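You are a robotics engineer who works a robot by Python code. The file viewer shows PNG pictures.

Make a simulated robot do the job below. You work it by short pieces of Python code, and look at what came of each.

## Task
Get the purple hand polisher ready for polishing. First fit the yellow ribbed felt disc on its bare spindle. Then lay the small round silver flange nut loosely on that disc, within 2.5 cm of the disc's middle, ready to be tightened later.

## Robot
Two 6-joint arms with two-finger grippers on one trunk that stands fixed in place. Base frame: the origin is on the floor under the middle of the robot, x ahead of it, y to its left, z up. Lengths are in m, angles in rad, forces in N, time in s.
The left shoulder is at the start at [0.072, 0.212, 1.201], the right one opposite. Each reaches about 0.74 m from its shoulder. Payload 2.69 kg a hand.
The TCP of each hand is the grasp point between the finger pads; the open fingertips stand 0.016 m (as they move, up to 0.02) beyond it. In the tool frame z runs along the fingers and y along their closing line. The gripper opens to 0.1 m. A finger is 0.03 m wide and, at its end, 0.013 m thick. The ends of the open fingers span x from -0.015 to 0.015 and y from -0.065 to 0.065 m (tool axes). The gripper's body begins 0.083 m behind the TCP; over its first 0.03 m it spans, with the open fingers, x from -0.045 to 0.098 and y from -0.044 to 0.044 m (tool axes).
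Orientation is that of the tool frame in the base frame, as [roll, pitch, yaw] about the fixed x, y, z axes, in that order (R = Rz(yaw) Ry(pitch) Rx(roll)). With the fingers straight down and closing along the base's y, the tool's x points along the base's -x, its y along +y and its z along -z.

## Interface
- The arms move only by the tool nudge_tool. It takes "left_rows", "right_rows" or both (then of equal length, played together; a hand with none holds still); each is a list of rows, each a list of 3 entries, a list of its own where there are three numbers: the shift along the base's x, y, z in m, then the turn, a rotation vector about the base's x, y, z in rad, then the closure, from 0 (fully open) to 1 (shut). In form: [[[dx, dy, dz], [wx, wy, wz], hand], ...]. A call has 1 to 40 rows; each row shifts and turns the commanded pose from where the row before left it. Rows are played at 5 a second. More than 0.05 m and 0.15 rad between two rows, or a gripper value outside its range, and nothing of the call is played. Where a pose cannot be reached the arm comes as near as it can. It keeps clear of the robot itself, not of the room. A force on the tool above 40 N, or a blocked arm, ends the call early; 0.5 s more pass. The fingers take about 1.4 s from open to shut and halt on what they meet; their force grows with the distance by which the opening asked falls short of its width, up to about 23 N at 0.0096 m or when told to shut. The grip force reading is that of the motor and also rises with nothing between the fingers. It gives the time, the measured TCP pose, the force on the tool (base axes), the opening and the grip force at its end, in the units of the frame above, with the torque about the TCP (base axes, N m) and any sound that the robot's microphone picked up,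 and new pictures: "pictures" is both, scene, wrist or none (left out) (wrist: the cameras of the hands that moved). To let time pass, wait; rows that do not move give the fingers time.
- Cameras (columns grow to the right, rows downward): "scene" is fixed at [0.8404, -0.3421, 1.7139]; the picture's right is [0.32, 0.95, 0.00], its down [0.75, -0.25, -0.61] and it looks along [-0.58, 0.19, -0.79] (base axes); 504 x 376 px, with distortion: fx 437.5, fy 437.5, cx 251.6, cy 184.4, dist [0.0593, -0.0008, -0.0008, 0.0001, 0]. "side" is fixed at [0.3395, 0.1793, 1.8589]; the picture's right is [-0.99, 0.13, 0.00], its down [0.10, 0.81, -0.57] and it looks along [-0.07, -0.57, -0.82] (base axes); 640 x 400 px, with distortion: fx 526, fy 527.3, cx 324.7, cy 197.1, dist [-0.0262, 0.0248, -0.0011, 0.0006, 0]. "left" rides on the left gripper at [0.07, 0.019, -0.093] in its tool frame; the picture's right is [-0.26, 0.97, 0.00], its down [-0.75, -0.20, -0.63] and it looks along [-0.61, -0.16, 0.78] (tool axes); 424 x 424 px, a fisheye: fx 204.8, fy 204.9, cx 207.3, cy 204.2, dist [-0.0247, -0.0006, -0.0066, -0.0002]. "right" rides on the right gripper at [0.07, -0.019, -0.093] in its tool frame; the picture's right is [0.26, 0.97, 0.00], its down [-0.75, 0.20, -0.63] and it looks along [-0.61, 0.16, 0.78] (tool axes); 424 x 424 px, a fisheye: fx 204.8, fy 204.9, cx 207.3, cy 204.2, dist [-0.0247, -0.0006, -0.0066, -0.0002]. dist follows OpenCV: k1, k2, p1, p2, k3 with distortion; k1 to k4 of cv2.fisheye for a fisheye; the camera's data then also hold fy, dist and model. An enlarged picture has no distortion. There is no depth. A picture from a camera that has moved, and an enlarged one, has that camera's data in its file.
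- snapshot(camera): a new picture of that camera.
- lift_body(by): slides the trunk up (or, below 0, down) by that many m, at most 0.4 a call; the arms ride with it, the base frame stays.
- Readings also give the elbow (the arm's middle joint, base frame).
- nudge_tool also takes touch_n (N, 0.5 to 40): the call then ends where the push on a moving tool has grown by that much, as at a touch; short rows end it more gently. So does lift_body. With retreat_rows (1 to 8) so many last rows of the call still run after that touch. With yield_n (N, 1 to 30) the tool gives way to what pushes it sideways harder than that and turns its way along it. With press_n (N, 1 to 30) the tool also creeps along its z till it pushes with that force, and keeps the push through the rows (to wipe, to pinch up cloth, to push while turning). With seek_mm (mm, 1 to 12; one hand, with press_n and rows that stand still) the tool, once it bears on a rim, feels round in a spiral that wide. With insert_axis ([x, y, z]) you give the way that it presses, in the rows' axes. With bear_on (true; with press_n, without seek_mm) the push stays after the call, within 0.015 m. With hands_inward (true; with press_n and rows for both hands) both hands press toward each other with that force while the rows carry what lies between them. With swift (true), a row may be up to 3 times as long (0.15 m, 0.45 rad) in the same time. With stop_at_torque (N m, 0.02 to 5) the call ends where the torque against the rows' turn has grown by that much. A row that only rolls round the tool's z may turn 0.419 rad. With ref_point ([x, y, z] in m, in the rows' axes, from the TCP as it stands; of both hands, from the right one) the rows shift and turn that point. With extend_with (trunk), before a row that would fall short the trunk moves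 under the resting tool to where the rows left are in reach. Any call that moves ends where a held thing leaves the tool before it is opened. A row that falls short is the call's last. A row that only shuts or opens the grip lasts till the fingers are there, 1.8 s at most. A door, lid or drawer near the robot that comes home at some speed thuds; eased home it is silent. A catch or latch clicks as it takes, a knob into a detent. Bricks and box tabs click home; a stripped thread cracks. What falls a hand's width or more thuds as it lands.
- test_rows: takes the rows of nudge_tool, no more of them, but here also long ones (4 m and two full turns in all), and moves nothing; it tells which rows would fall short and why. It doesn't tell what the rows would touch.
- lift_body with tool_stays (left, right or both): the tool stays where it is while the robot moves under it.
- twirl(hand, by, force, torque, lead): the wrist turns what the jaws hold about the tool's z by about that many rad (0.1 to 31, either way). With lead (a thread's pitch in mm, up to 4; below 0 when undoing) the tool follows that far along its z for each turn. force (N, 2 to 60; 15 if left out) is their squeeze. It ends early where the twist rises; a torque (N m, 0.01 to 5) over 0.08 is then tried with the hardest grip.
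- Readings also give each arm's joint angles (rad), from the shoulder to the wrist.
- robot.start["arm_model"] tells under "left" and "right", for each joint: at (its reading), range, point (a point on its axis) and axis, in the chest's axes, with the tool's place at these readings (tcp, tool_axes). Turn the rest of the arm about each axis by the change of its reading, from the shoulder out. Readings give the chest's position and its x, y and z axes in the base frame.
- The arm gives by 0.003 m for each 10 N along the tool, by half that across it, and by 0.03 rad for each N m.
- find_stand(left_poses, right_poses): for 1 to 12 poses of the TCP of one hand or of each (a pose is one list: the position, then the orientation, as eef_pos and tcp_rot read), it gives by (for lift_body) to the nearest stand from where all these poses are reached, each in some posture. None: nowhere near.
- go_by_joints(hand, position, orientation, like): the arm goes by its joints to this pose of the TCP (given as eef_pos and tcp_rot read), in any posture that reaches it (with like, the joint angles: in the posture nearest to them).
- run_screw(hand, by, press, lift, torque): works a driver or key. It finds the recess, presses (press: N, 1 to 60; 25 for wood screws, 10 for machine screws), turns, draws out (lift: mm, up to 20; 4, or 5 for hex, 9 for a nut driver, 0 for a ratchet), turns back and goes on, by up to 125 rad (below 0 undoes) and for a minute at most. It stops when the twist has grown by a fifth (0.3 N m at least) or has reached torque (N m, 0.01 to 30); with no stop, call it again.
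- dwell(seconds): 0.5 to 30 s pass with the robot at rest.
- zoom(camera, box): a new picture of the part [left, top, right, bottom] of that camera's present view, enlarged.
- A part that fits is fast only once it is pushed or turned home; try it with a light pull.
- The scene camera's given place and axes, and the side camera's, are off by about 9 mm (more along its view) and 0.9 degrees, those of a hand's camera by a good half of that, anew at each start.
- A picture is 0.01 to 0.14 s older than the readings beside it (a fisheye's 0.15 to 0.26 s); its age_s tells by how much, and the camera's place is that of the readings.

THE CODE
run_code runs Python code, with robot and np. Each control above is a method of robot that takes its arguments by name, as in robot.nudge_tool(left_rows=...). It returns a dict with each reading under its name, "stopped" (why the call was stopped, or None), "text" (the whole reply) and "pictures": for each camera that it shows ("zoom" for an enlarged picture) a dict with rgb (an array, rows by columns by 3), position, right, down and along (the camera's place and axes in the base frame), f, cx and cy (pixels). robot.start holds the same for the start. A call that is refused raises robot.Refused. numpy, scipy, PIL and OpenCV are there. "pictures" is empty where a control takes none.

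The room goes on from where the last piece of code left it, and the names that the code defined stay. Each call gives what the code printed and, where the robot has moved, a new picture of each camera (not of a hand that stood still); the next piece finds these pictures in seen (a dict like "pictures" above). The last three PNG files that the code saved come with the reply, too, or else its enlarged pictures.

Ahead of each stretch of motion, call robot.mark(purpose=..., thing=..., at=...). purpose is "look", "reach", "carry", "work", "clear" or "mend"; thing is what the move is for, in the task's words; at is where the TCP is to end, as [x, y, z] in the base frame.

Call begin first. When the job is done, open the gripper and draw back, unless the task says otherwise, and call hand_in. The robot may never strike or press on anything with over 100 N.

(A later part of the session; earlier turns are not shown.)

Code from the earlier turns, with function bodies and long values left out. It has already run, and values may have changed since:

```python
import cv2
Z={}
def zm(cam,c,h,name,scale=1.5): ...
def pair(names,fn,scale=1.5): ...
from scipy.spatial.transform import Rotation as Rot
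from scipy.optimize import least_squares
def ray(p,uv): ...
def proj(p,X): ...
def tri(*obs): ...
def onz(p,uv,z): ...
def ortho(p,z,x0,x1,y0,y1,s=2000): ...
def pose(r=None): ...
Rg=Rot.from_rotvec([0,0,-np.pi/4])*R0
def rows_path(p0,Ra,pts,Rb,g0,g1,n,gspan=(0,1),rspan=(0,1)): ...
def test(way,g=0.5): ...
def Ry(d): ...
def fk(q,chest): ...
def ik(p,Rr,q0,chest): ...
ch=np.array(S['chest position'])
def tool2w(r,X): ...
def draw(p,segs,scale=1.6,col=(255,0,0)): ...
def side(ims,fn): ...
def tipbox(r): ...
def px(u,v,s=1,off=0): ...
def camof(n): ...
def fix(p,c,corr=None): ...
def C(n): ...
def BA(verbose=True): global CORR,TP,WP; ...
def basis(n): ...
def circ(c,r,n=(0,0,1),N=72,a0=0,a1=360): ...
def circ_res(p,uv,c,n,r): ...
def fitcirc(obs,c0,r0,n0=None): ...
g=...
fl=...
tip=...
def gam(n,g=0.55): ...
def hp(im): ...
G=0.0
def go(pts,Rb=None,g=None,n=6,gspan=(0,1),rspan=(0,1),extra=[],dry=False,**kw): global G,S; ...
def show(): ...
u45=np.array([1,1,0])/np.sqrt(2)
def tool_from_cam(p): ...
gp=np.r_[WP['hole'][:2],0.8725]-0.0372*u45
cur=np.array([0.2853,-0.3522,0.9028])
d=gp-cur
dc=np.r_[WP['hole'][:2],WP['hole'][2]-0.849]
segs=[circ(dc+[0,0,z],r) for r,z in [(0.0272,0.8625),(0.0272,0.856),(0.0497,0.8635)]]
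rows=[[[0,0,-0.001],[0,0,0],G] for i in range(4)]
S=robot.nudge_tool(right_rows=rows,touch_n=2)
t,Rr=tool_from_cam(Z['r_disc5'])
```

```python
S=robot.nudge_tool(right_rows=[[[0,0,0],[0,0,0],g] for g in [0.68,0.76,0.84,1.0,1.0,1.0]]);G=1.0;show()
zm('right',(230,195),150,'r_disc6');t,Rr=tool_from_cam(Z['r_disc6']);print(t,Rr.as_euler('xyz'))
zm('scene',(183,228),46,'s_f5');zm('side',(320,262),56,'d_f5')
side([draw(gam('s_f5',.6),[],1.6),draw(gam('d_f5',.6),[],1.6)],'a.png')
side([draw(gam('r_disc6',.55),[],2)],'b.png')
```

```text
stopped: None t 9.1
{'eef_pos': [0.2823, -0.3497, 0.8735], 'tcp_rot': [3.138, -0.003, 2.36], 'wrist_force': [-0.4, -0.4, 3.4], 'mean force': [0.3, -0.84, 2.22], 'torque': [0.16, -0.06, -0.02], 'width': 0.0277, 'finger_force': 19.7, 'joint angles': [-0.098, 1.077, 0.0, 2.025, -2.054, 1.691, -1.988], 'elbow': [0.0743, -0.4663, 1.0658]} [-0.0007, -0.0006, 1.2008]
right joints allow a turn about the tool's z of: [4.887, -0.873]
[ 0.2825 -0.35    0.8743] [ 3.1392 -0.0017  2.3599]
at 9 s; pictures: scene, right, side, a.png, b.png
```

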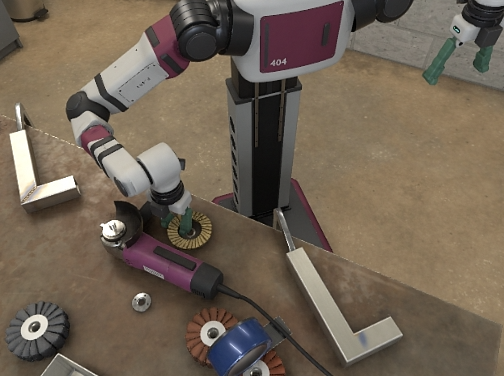

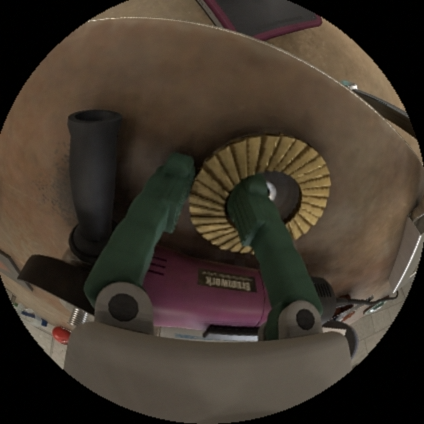

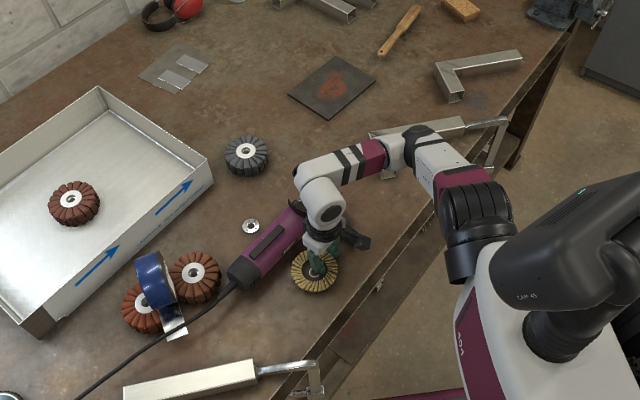

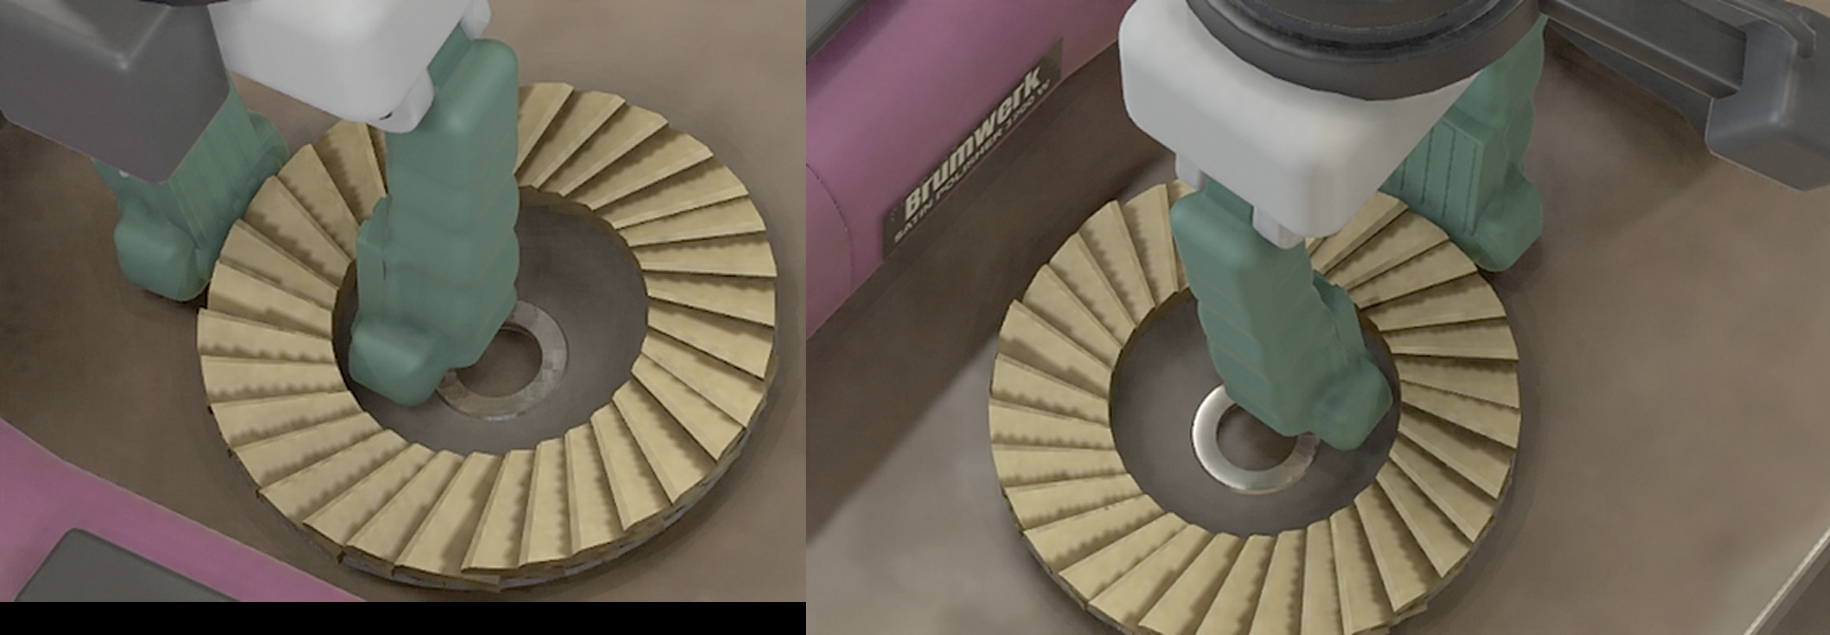

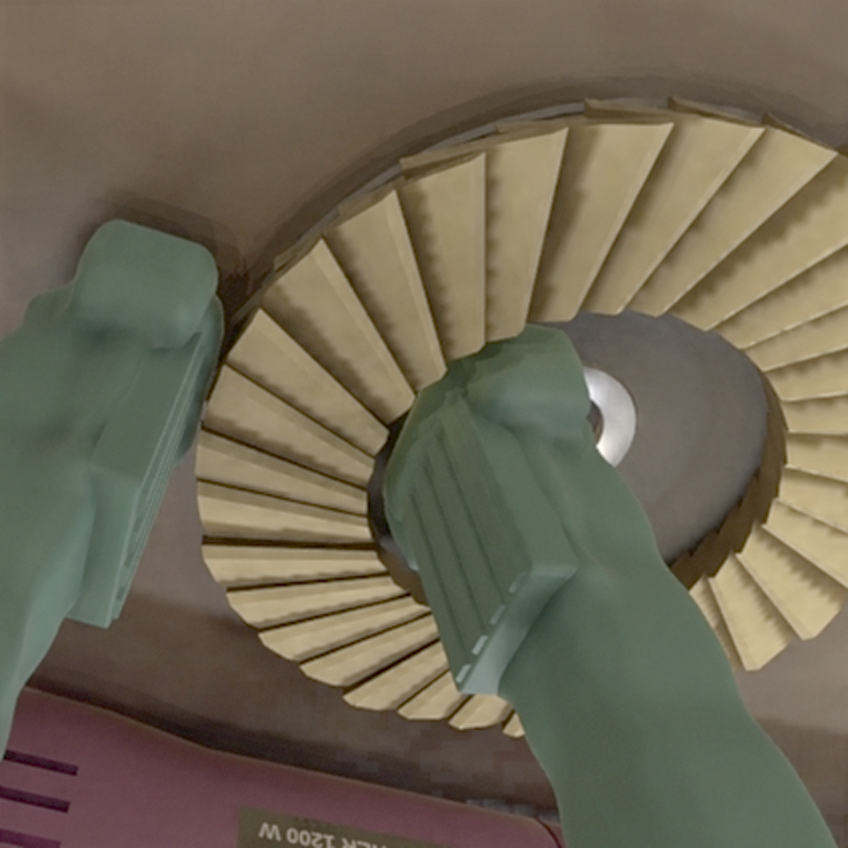

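```python
nS=np.array([-0.068,0.024,1]);nS/=np.linalg.norm(nS)
Rt=Rot.from_rotvec(np.cross([0,0,1],nS))
for dz in [0.12,0.14,0.16,0.175]:
    print('trunk',dz);q=np.array(S['right_joint angles'])
    for p,Rr in [([0.2823,-0.35,0.873+dz],Rg),([0.27,-0.43,1.01],Rg),([0.262,-0.503,0.995],Rt*Rg),([0.263,-0.503,0.95],Rt*Rg),([0.36,-0.48,0.99],Rg),([0.438,-0.457,0.9],Rg),([0.438,-0.457,0.865],Rg),([0.29,-0.477,0.97],Rt*Rg)]:
        q,e=ik(np.array(p),Rr,q,ch+[0,0,dz]);print(p,q,round(e,4))
robot.mark(purpose='carry',thing='yellow ribbed felt disc',at=[0.263,-0.502,0.952])
S=robot.lift_body(by=0.02);show()
zm('right',(230,195),150,'r_disc7');t,Rr=tool_from_cam(Z['r_disc7']);print(t,Rr.as_euler('xyz'))
zm('scene',(181,223),46,'s_f6');zm('side',(320,258),56,'d_f6')
side([draw(gam('s_f6',.6),[],1.6),draw(gam('d_f6',.6),[],1.6)],'a.png')
side([draw(gam('r_disc7',.55),[],2)],'b.png')
```

```text
trunk 0.12
[0.2823, -0.35, 0.993] [-0.0978  1.0687  0.      2.0258 -2.0648  1.6973 -1.986 ] 0.0
[0.27, -0.43, 1.01] [-0.3137  1.4329  0.      1.8317 -1.7684  1.3134 -2.1838] 0.0
[0.262, -0.503, 0.995] [-0.5009  1.5238  0.      1.5964 -1.6094  1.0241 -2.4792] 0.0
[0.263, -0.503, 0.95] [-0.3798  1.3029  0.      1.5138 -1.8087  1.1244 -2.5278] 0.0
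[0.36, -0.48, 0.99] [ 0.1202  1.1304  0.      1.3425 -2.0227  1.5869 -2.5268] 0.0
[0.438, -0.457, 0.9] [ 0.4344  0.7907  0.      0.8329 -2.4018  1.4473 -2.738 ] 0.0
[0.438, -0.457, 0.865] [ 0.4715  0.7364  0.      0.6524 -2.4364  1.3178 -2.8151] 0.0
[0.29, -0.477, 0.97] [-0.2709  1.2931  0.      1.5967 -1.8656  1.2501 -2.4062] 0.0
trunk 0.14
[0.2823, -0.35, 1.013] [-0.0978  1.0687  0.      2.0258 -2.0648  1.6973 -1.986 ] 0.0
[0.27, -0.43, 1.01] [-0.2898  1.3363  0.      1.8032 -1.8503  1.3521 -2.2118] 0.0
[0.262, -0.503, 0.995] [-0.4391  1.4169  0.      1.5641 -1.7081  1.0812 -2.4944] 0.0
[0.263, -0.503, 0.95] [-0.3458  1.2247  0.      1.4688 -1.8745  1.1384 -2.5614] 0.0
[0.36, -0.48, 0.99] [ 0.1175  1.0839  0.      1.3064 -2.0674  1.5577 -2.5546] 0.0
[0.438, -0.457, 0.9] [ 0.4515  0.7595  0.      0.7385 -2.423   1.3773 -2.779 ] 0.0
[0.438, -0.457, 0.865] [ 0.5138  0.7059  0.      0.5034 -2.4494  1.2229 -2.8765] 0.0
[0.29, -0.477, 0.97] [-0.2501  1.2181  0.      1.5576 -1.9303  1.258  -2.439 ] 0.0
trunk 0.16
[0.2823, -0.35, 1.033] [-0.0978  1.0687  0.      2.0258 -2.0648  1.6973 -1.986 ] 0.0
[0.27, -0.43, 1.01] [-0.2734  1.2507  0.      1.7694 -1.924   1.3746 -2.2459] 0.0
[0.262, -0.503, 0.995] [-0.3944  1.3263  0.      1.5263 -1.7882  1.1146 -2.5198] 0.0
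[0.263, -0.503, 0.95] [-0.3157  1.1533  0.      1.4177 -1.9324  1.1413 -2.5998] 0.0
[0.36, -0.48, 0.99] [ 0.1175  1.0381  0.      1.2641 -2.1105  1.5257 -2.5849] 0.0
[0.438, -0.457, 0.9] [ 0.48    0.7288  0.      0.6197 -2.4403  1.2962 -2.8287] 0.0
[0.438, -0.457, 0.865] [ 0.6053  0.6743  0.      0.2436 -2.4491  1.0773 -2.9848] 0.0
[0.29, -0.477, 0.97] [-0.2315  1.1487  0.      1.5129 -1.9888  1.2565 -2.4758] 0.0
trunk 0.175
[0.2823, -0.35, 1.048] [-0.0978  1.0687  0.      2.0258 -2.0648  1.6973 -1.986 ] 0.0
[0.27, -0.43, 1.01] [-0.2636  1.1916  0.      1.7407 -1.9751  1.3834 -2.2745] 0.0
[0.262, -0.503, 0.995] [-0.3669  1.2651  0.      1.4942 -1.8404  1.1292 -2.5434] 0.0
[0.263, -0.503, 0.95] [-0.2943  1.1033  0.      1.3752 -1.9712  1.1372 -2.6313] 0.0
[0.36, -0.48, 0.99] [ 0.1196  1.0044  0.      1.2281 -2.1415  1.4994 -2.6092] 0.0
[0.438, -0.457, 0.9] [ 0.5138  0.7059  0.      0.5034 -2.4494  1.2229 -2.8765] 0.0
[0.438, -0.457, 0.865] [ 0.6696  0.6527  0.      0.0492 -2.4283  0.9479 -3.0714] 0.0048
[0.29, -0.477, 0.97] [ 1.2409  0.8619  0.     -1.5129 -1.2965  0.463  -4.7861] 0.0
stopped: None t 10.3
{'eef_pos': [0.2831, -0.3499, 0.8934], 'tcp_rot': [-3.141, -0.003, 2.361], 'wrist_force': [0.3, -0.6, -0.8], 'torque': [-0.02, 0.02, 0.02], 'width': 0.0252, 'finger_force': 22.2, 'joint angles': [-0.094, 1.075, 0.0, 2.025, -2.056, 1.7, -1.988], 'elbow': [0.0769, -0.4655, 1.0807]} [0.0002, -0.0013, 1.2195]

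[ 0.2837 -0.3483  0.8928] [-3.1409 -0.0016  2.3618]
at 10 s; pictures: scene, right, left, side, a.png, b.png
```

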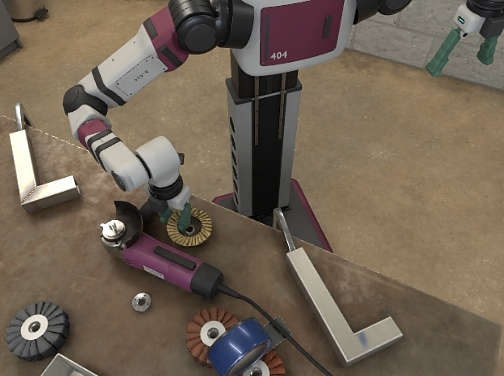

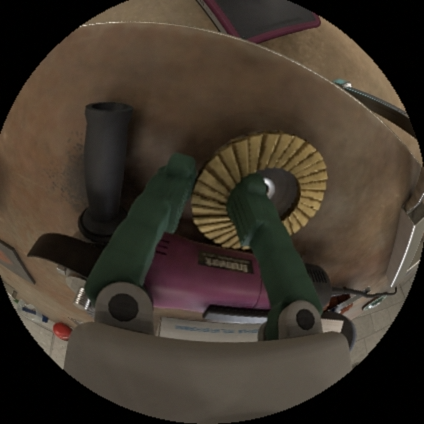

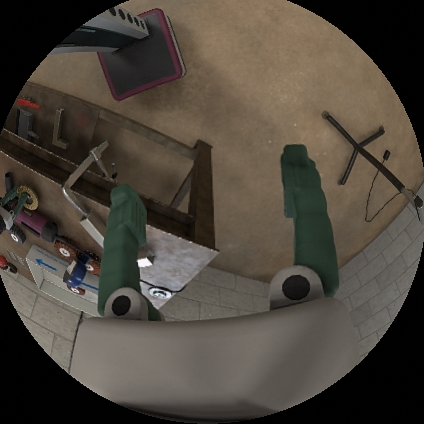

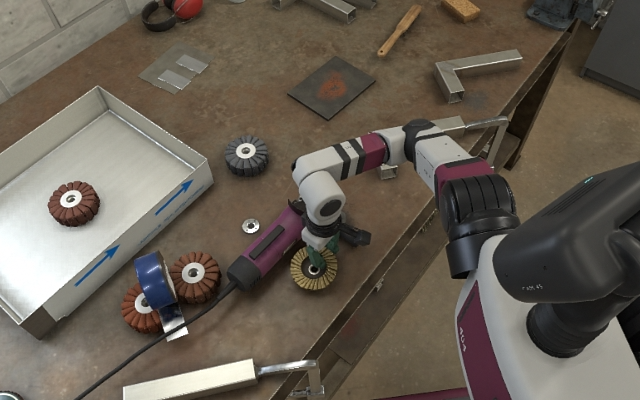

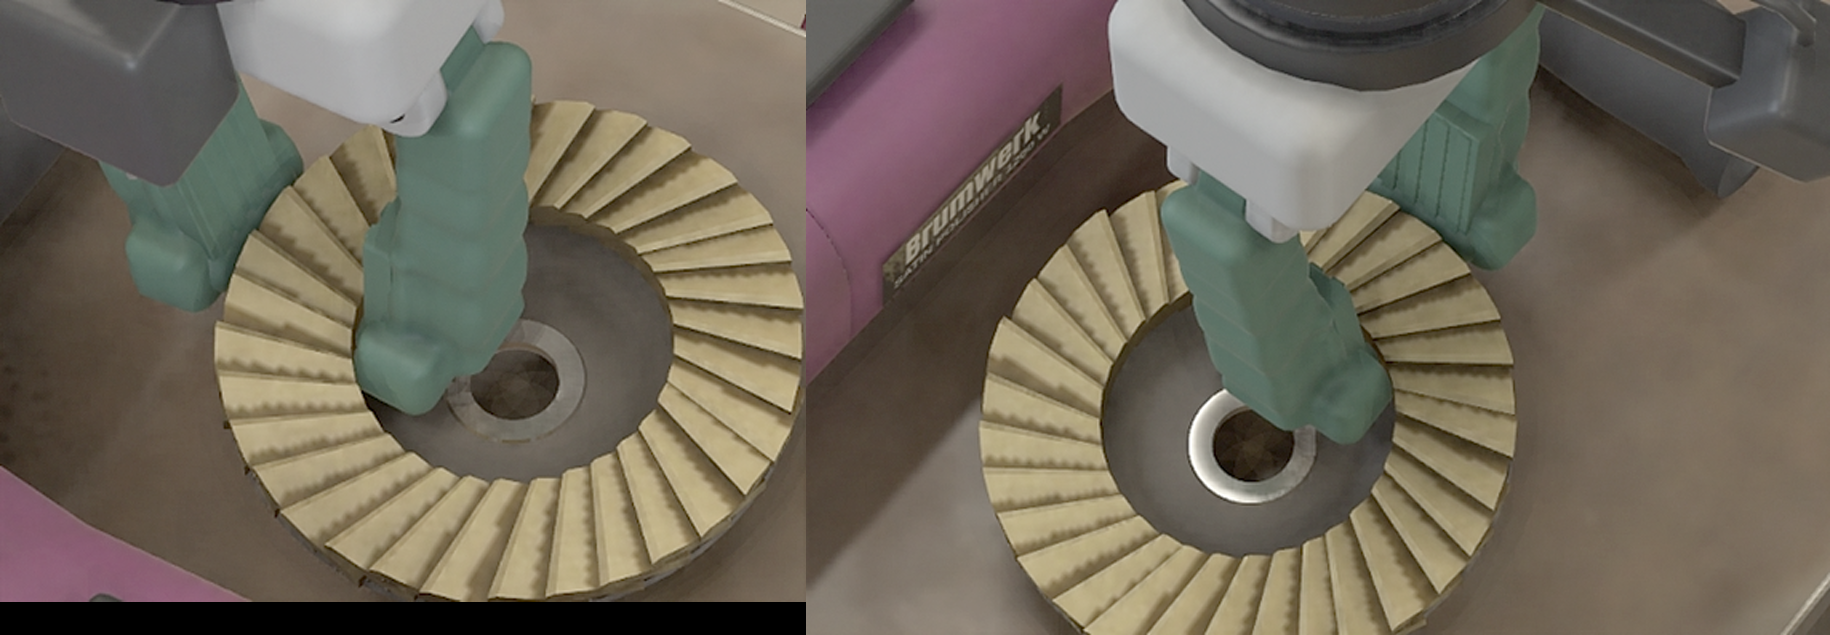

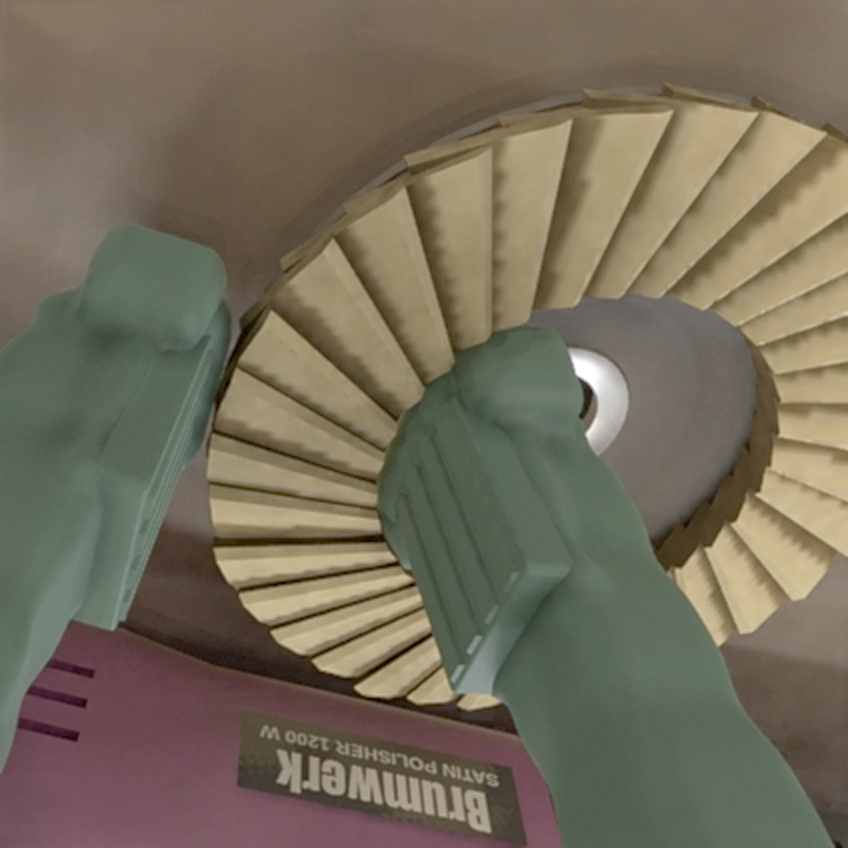

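```python
from scipy.ndimage import map_coordinates
hub0=WP['hole'].copy()
rr,tt=np.meshgrid(np.arange(0.0255,0.0512,0.0005),np.radians(np.arange(0,360,0.6)))
MP=np.stack([rr.ravel()*np.cos(tt.ravel()),rr.ravel()*np.sin(tt.ravel()),0.0128+(rr.ravel()-0.027)*0.05],1)
def feat(p,sig):
    im=p['rgb'].astype(np.float32)
    g=np.log(im.mean(2)+10);k=p['f']/np.linalg.norm(p['position']-hub0)/1000 # px per mm
    a=cv2.GaussianBlur(g,(0,0),max(.6,sig*k))-cv2.GaussianBlur(g,(0,0),max(3*sig,2.5)*k)
    ye=((im[...,0]+im[...,1])/2-im[...,2])/(im.mean(2)+10)
    ok=(im[...,0]>im[...,1]*1.03)&(ye>0.36)
    ok=cv2.morphologyEx(ok.astype(np.uint8),cv2.MORPH_CLOSE,np.ones((int(2*k)|1,)*2,np.uint8))
    ok=cv2.dilate(ok,np.ones((int(2*k)|1,)*2,np.uint8))
    gr=cv2.dilate((im[...,1]>im[...,0]*1.1).astype(np.uint8),np.ones((int(5*k)|1,)*2,np.uint8))
    return a,(ok*(1-gr)).astype(np.float32)
def samp(a,uv): return map_coordinates(a,[uv[:,1],uv[:,0]],order=1,mode='constant')
REF={'scene':'s_disc3','side':'d_disc','right':'r_disc3'}
def disc_fit(names,c0,R0_,ring=[]):
    x=np.r_[c0,R0_.as_rotvec()]
    for sig in [1.2,0.7,0.35]:
        D=[]
        for n in names:
            pr=C(REF[camof(n)]);a,m=feat(pr,sig);uv=proj(pr,MP+hub0);p=C(n);b,mb=feat(p,sig)
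            ok=(samp(m,uv)>.9)&(samp(mb,proj(p,Rot.from_rotvec(x[3:]).apply(MP)+x[:3]))>.9)
            D.append((p,b,MP[ok],samp(a,uv)[ok]))
        def f(x):
            Rr=Rot.from_rotvec(x[3:]);r=[(samp(b,proj(p,Rr.apply(m)+x[:3]))-v) for p,b,m,v in D]
            r+=[np.array([circ_res(C(pn),uv,x[:3],Rr.apply([0,0,1]),rad) for pn,uv,rad in ring])*3000] if ring else []
            return np.concatenate(r)
        x=least_squares(f,x,x_scale=[.001]*3+[.02]*3,diff_step=None,loss='soft_l1',f_scale=0.1).x
    Rr=Rot.from_rotvec(x[3:])
    print('corr',[(len(v),round(np.corrcoef(samp(b,proj(p,Rr.apply(m)+x[:3])),v)[0,1],2)) for p,b,m,v in D],'hub',x[:3],'normal',Rr.apply([0,0,1]),'spin',x[5].round(3))
    return x[:3],Rr
def disc_segs(c,Rr):
    n=Rr.apply([0,0,1]);return [circ(c+n*h,r,n) for r,h in [(0.0272,0.0133),(0.0497,0.0145),(0.0122,0),(0.0076,0)]]
c0,e=tri((C('s_f6'),px(514,380,1.6)),(C('d_f6'),px(1253,445,1.6,806)));print(c0,e)
c5,_=tri((C('s_f5'),px(500,358,1.6)),(C('d_f5'),px(1255,434,1.6,806)))
disc_fit(['s_f5','d_f5'],c5,Rot.identity())
cD,RD=disc_fit(['s_f6','d_f6'],c0,Rot.from_rotvec(np.array([-1,1,0])*0.07))
side([draw(gam(n,.6),disc_segs(cD,RD),1.4) for n in ['s_f6','d_f6']],'a.png')
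side([draw(gam('r_disc7',.6),disc_segs(cD,RD),2)],'b.png')
```

```text
[ 0.3082 -0.3234  0.863 ] [0.0002, 0.0002]
corr [(25056, np.float64(0.97)), (23981, np.float64(0.96))] hub [ 0.3082 -0.3233  0.848 ] normal [-0.0054  0.0172  0.9998] spin 0.046
corr [(24552, np.float64(0.96)), (22812, np.float64(0.96))] hub [ 0.3085 -0.3232  0.8632] normal [0.0477 0.0872 0.995 ] spin 0.057
at 10 s; pictures: a.png, b.png
```

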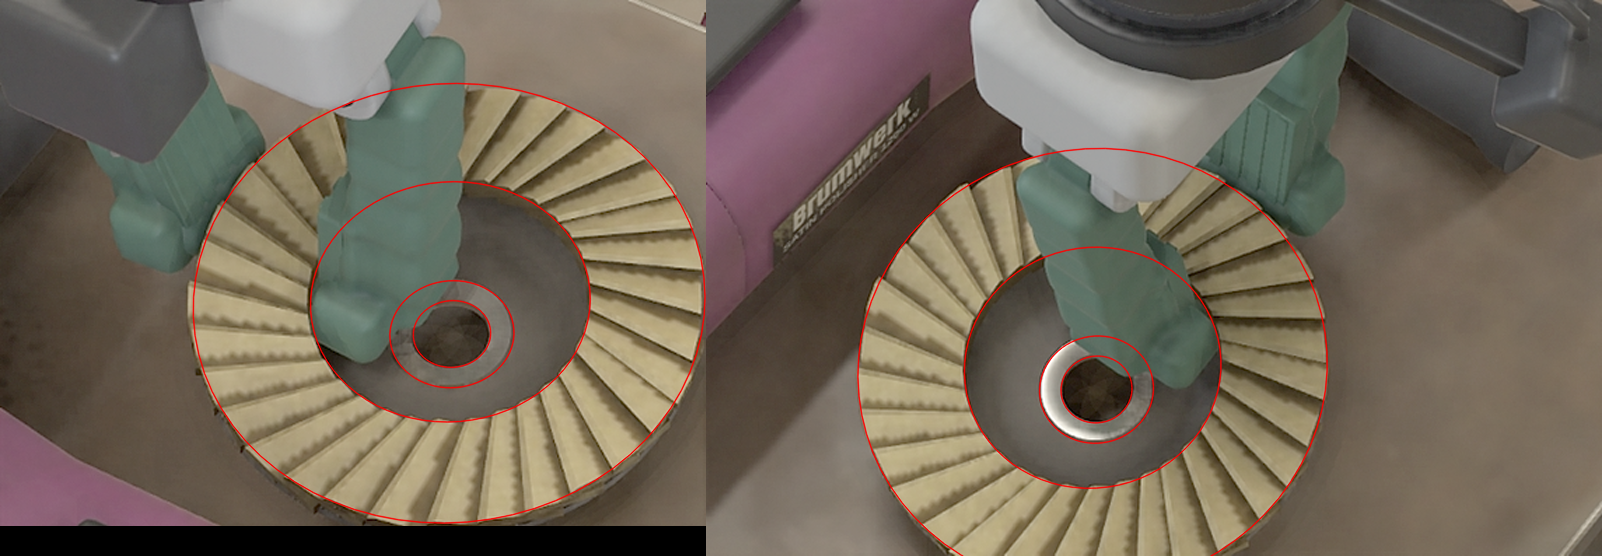

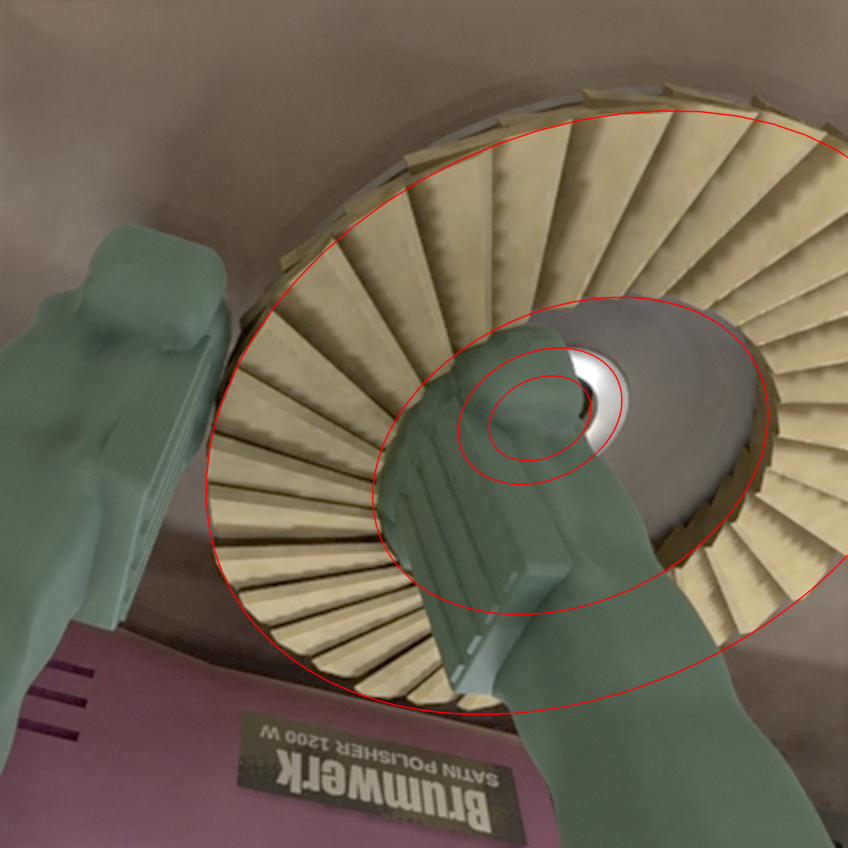

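```python
pA,RA=tool_from_cam(Z['r_disc7']);pA=(pA+np.array(S['right_eef_pos']))/2
hub_t=RA.inv().apply(cD-pA);RD_t=RA.inv()*RD;print(hub_t)
S=robot.lift_body(by=0.10);show()
def look(tag,c):
    for cam,h in (('scene',50),('side',60)):
        uv=proj(fix(robot.start['pictures'][cam],cam),c)[0];zm(cam,uv,h,{'scene':'s_','side':'d_'}[cam]+tag)
    return ['s_'+tag,'d_'+tag]
p,Rr=pose();c=p+Rr.apply(hub_t)
ns=look('c1',c+[0,0,0.01]);cD,RD=disc_fit(ns,c,Rr*RD_t)
zm('right',(230,195),150,'r_disc8');pB,RB=tool_from_cam(Z['r_disc8']);print(pB,p)
print('in tool',Rr.inv().apply(cD-(p+pB)/2),(Rr.inv()*RD).apply([0,0,1]),RD_t.apply([0,0,1]))
side([draw(gam(n,.6),disc_segs(cD,RD),1.4) for n in ns],'a.png')
side([draw(gam('r_disc7',.6),[],1.7),draw(gam('r_disc8',.6),[],1.7)],'b.png')
```

```text
[0.0003 0.0361 0.0298]
stopped: None t 12.1
{'eef_pos': [0.283, -0.3494, 0.992], 'tcp_rot': [-3.141, -0.005, 2.361], 'wrist_force': [-0.7, -0.3, -1.0], 'torque': [-0.04, 0.03, 0.02], 'width': 0.0252, 'finger_force': 21.6, 'joint angles': [-0.096, 1.072, 0.0, 2.025, -2.061, 1.698, -1.991], 'elbow': [0.076, -0.4654, 1.1829]} [-0.0001, 0.0004, 1.3202]

corr [(24392, np.float64(0.91)), (24296, np.float64(0.92))] hub [ 0.3086 -0.3233  0.9633] normal [0.0489 0.0877 0.9949] spin 0.057
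[ 0.2838 -0.349   0.992 ] [ 0.283  -0.3494  0.992 ]
in tool [0.0002 0.0362 0.0286] [ 0.032   0.0961 -0.9949] [ 0.0289  0.0949 -0.9951]
at 12 s; pictures: scene, right, left, side, a.png, b.png
```

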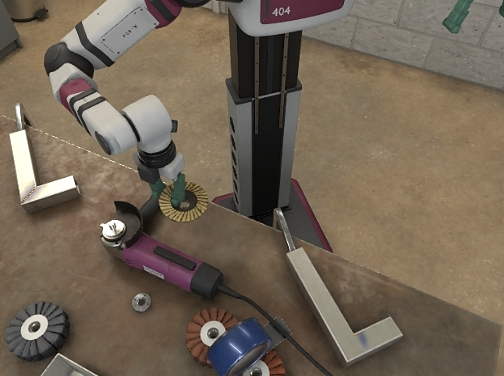

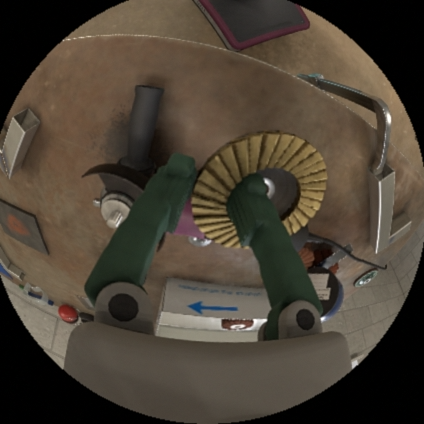

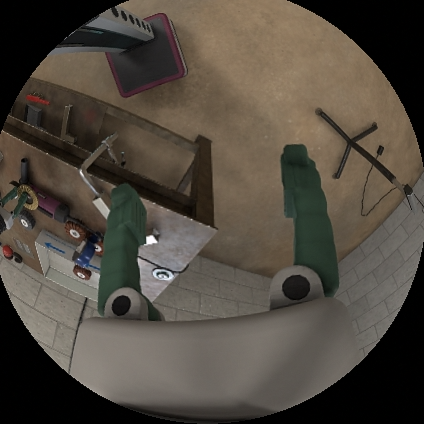

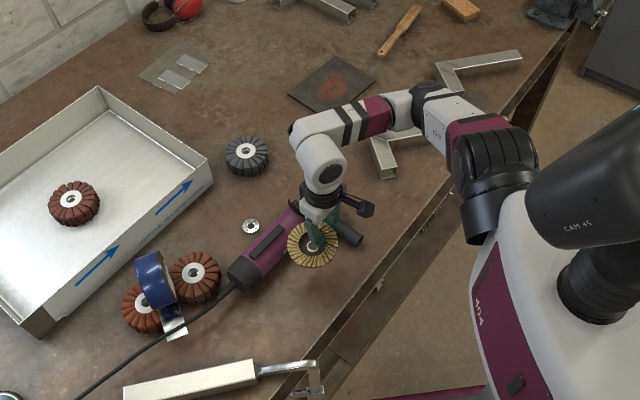

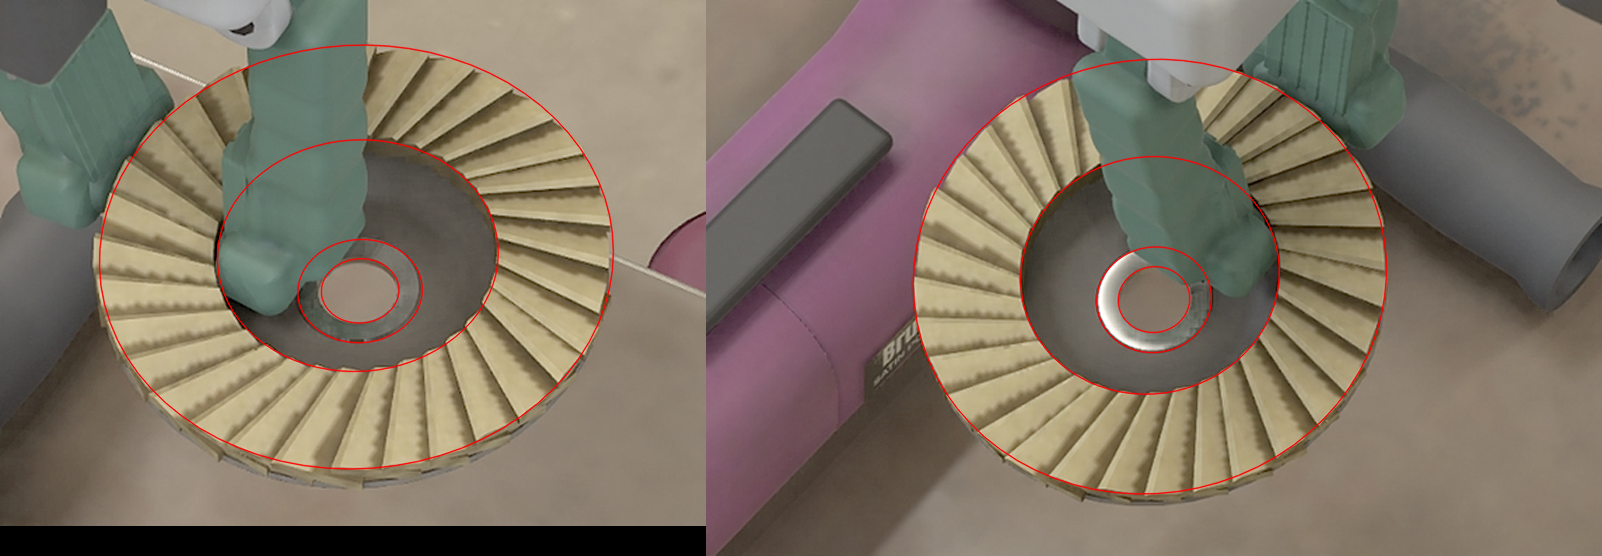

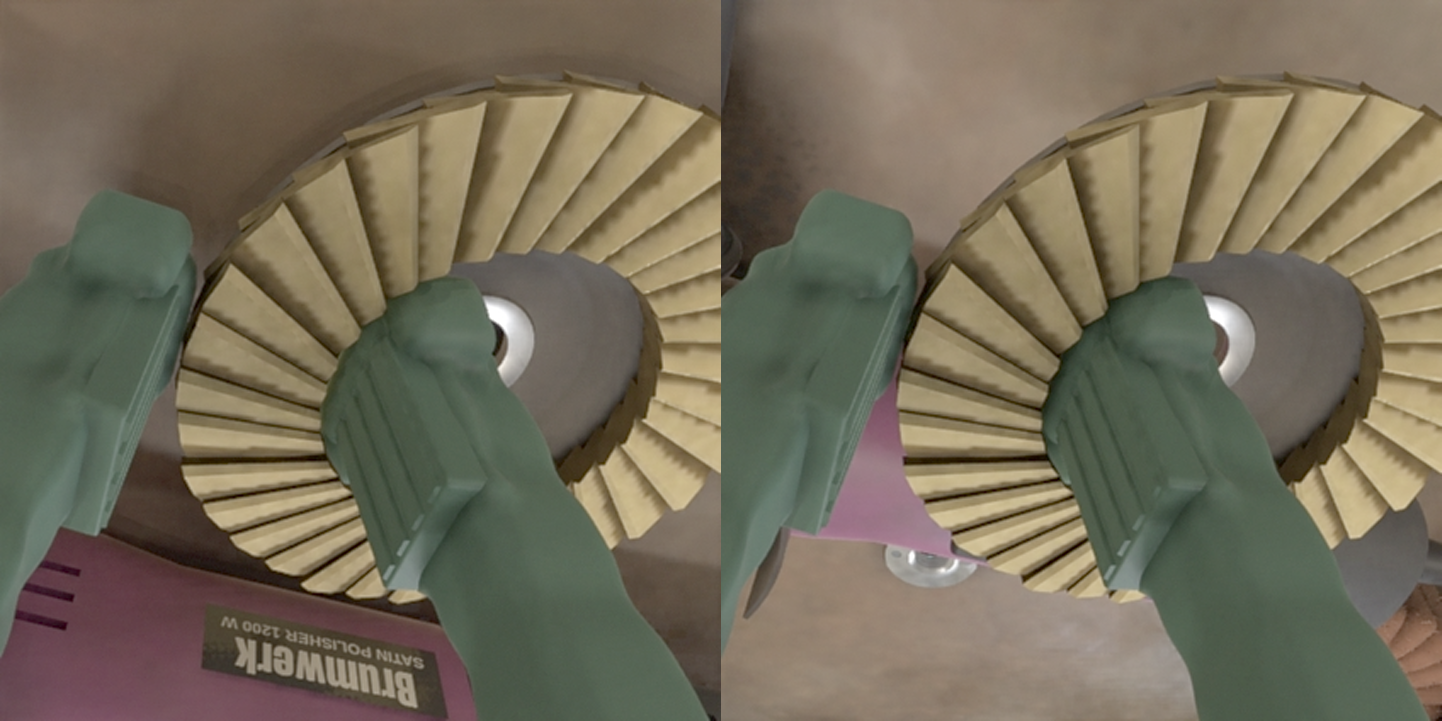

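```python
zm('right',(112,205),70,'r_sp3');zm('scene',(113,229),28,'s_sp3');zm('side',(314,194),30,'d_sp3')
fx,_=fitcirc(fl,WP['fl'],0.02);gx,_=fitcirc(g if False else [('s_t',px(u,v,1.4)) for u,v in [(25,217),(90,217),(160,227),(220,254),(270,297),(303,350),(315,410)]]+[('s_sp',px(u,v)) for u,v in [(368,185),(352,230),(320,269),(281,297)]]+[('d_t',px(u,v,1.4,706)) for u,v in [(1072,46),(1062,110),(1030,165),(970,215),(900,245),(800,262),(730,257)]]+[('d_sp',px(u,v,1,504)) for u,v in [(661,192),(690,232),(740,263)]],[0.29,-0.4767,0.94],0.06)
tx,_=fitcirc(tip,WP['fl']+[0,0,0.017],0.006);print(fx,gx,tx)
flc=fx[:3];tipc=tx[:3]
print('axis by centres',(tipc-flc)/np.linalg.norm(tipc-flc),np.linalg.norm(tipc-flc), 'guard ends',WP['gB']-WP['gA'])
nS=np.array([-0.075,0.024,1]);nS/=np.linalg.norm(nS)
segs=[circ(flc,fx[3],nS),circ(tipc,tx[3],nS),circ(flc+nS*0.001,0.0068,nS)]
side([draw(C('s_sp3'),segs,1.4),draw(C('r_sp3'),segs,1.6)],'a.png')
side([draw(C('d_sp3'),segs,1.4),draw(C('d_sp2'),segs,1.4)],'b.png')
```

```text
[ 0.2911 -0.4769  0.9219  0.0204 -0.0631  0.0254] [ 0.29   -0.4773  0.9387  0.0622 -0.0918  0.0354] [ 0.29   -0.4766  0.9385  0.006  -0.0629  0.01  ]
axis by centres [-0.0656  0.021   0.9976] 0.016701982430293305 guard ends [0.1165 0.0098 0.0098]
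at 12 s; pictures: a.png, b.png
```

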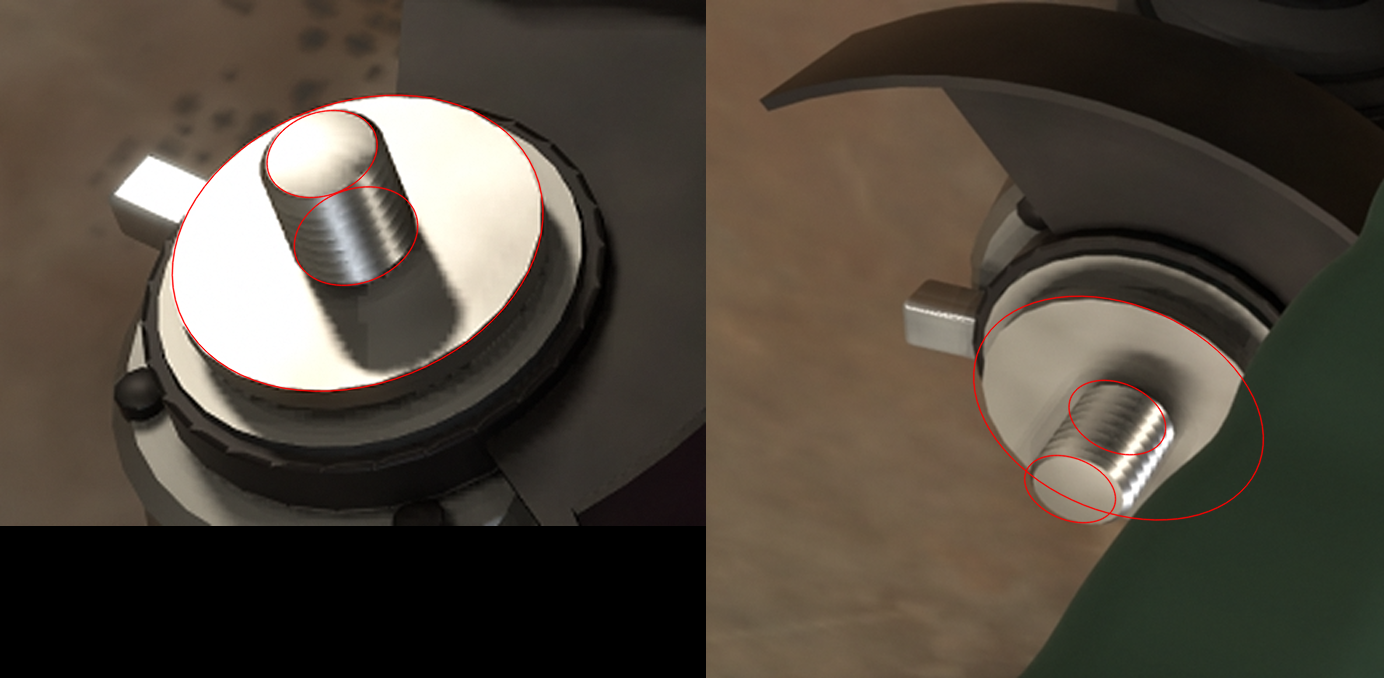

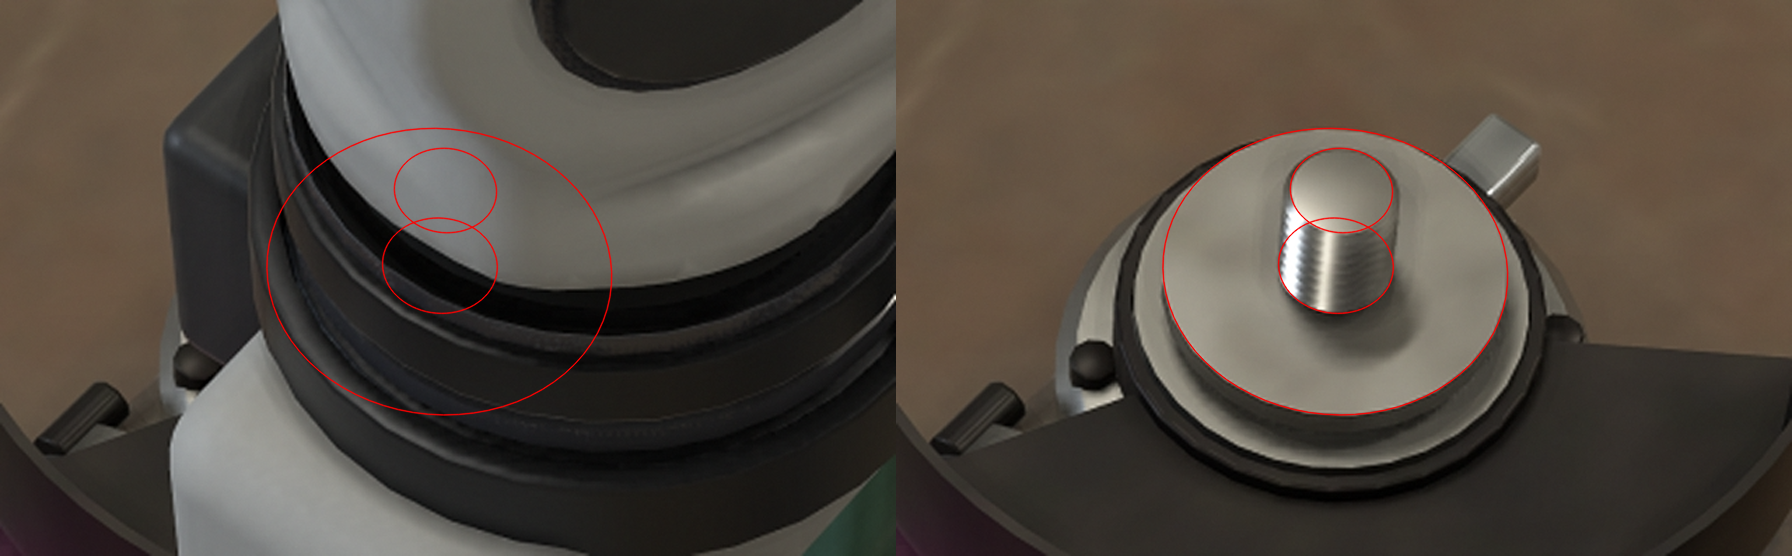

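```python
nS=np.array([-0.072,0.023,1]);nS/=np.linalg.norm(nS)
def align(a,b):
    v=np.cross(a,b);s=np.linalg.norm(v);return Rot.from_rotvec(v/s*np.arctan2(s,a@b))
p,Rr=pose()
dR=align(RD.apply([0,0,1]),nS)
hubT=tipc+nS*0.013
pT=hubT+dR.apply(p-cD);RT=dR*Rr
print(pT,RT.as_euler('xyz'))
mid=[p+[-0.005,-0.06,0.012],pT+[0,0.02,0.035],pT]
rows=go(mid,RT,n=10,rspan=(0.1,0.9),dry=True)
q=np.array(S['right_joint angles']);pp=p.copy();R_=Rr
for r in rows:
    pp=pp+r[0];R_=Rot.from_rotvec(r[1])*R_;q,e=ik(pp,R_,q,np.array(S['chest position']));print(pp,q,round(e,4),'hub',pp+(R_*Rr.inv()).apply(cD-p))
```

```text
[ 0.2605 -0.5043  0.9751] [3.0114 0.0354 2.3665]
every row is in reach
[ 0.2823 -0.3568  0.9934] [-0.1092  1.1023  0.      2.0022 -2.0356  1.6661 -2.0084] 0.0 hub [ 0.3079 -0.3307  0.9648]
[ 0.2809 -0.3701  0.9958] [-0.1423  1.1665  0.      1.9731 -1.9876  1.5957 -2.0345] 0.0 hub [ 0.3066 -0.3439  0.9673]
[ 0.2786 -0.3878  0.9984] [-0.2045  1.2589  0.      1.9329 -1.9151  1.4739 -2.0786] 0.0 hub [ 0.3048 -0.3613  0.9705]
[ 0.2755 -0.4084  1.0005] [-0.286   1.3582  0.      1.8787 -1.8276  1.3304 -2.1459] 0.0 hub [ 0.3021 -0.3817  0.9734]
[ 0.2718 -0.4306  1.0014] [-0.3797  1.4487  0.      1.8117 -1.7276  1.1831 -2.2392] 0.0 hub [ 0.299  -0.4035  0.9752]
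[ 0.268  -0.4527  1.0004] [-0.4693  1.5121  0.      1.736  -1.6232  1.0568 -2.3557] 0.0 hub [ 0.2957 -0.4253  0.975 ]
[ 0.2645 -0.473   0.9966] [-0.5305  1.532   0.      1.6574 -1.536   0.9777 -2.4802] 0.0 hub [ 0.2926 -0.4453  0.972 ]
[ 0.2619 -0.4894  0.9897] [-0.5478  1.5082  0.      1.5836 -1.4909  0.9526 -2.5873] 0.0 hub [ 0.2904 -0.4615  0.9659]
[ 0.2607 -0.4999  0.9813] [-0.5248  1.4619  0.      1.5262 -1.5008  0.9732 -2.6471] 0.0 hub [ 0.2893 -0.4719  0.9576]
[ 0.2605 -0.5043  0.9751] [-0.5023  1.4287  0.      1.4957 -1.5217  0.9929 -2.6713] 0.0 hub [ 0.2891 -0.4763  0.9515]
at 12 s; pictures: scene, side
```

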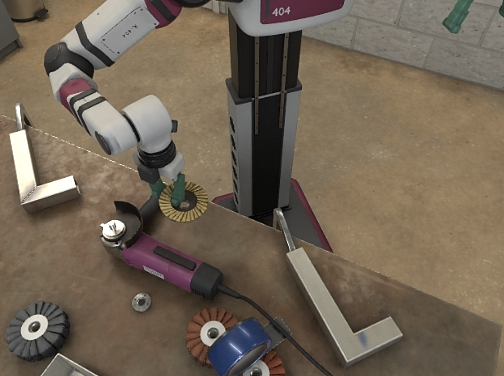

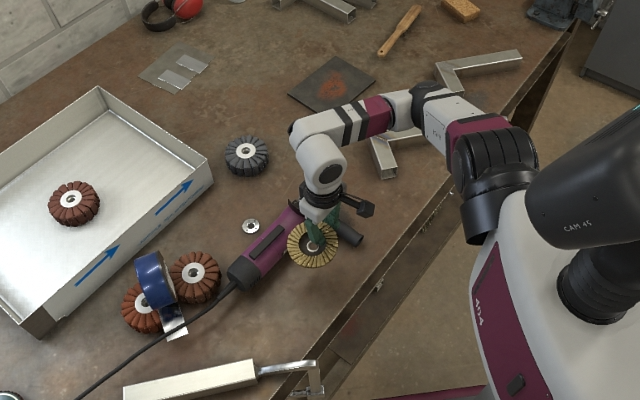

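```python
hub_t=Rr.inv().apply(cD-p);RD_t=Rr.inv()*RD
go(mid,RT,n=10,rspan=(0.1,0.9))
def check(tag):
    global cD,RD
    p,Rr=pose();c=p+Rr.apply(hub_t)
    ns=look(tag,c+[0,0,0.008]);cD,RD=disc_fit(ns,c,Rr*RD_t)
    d=cD-tipc;print('hub top over tip',round(d@nS,4),'off axis',d-(d@nS)*nS,'tilt deg',np.degrees(np.arccos(RD.apply([0,0,1])@nS)).round(2),'in tool',Rr.inv().apply(cD-p),(Rr.inv()*RD).apply([0,0,1]))
    side([draw(gam(n,.6),disc_segs(cD,RD)+[circ(tipc,0.006,nS)],1.6) for n in ns],'a.png')
check('c2')
```

```text
stopped: None t 14.5
{'eef_pos': [0.2612, -0.5055, 0.9758], 'tcp_rot': [3.008, 0.045, 2.36], 'wrist_force': [-0.2, 1.1, -0.6], 'torque': [-0.04, 0.01, -0.01], 'width': 0.0252, 'finger_force': 22.5, 'joint angles': [-0.524, 1.445, 0.0, 1.508, -1.506, 0.965, -2.663], 'elbow': [0.0242, -0.4984, 1.2908]} [-0.0003, 0.0004, 1.3202]
right joints allow a turn about the tool's z of: [5.585, -0.349]
corr [(24414, np.float64(0.94)), (24467, np.float64(0.93))] hub [ 0.2888 -0.4772  0.9523] normal [-0.0725  0.021   0.9971] spin 0.055
hub top over tip 0.0138 off axis [-0.0002 -0.0009  0.    ] tilt deg 0.12 in tool [0.0014 0.0361 0.0285] [ 0.0213  0.0973 -0.995 ]
at 14 s; pictures: scene, right, side, a.png
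```

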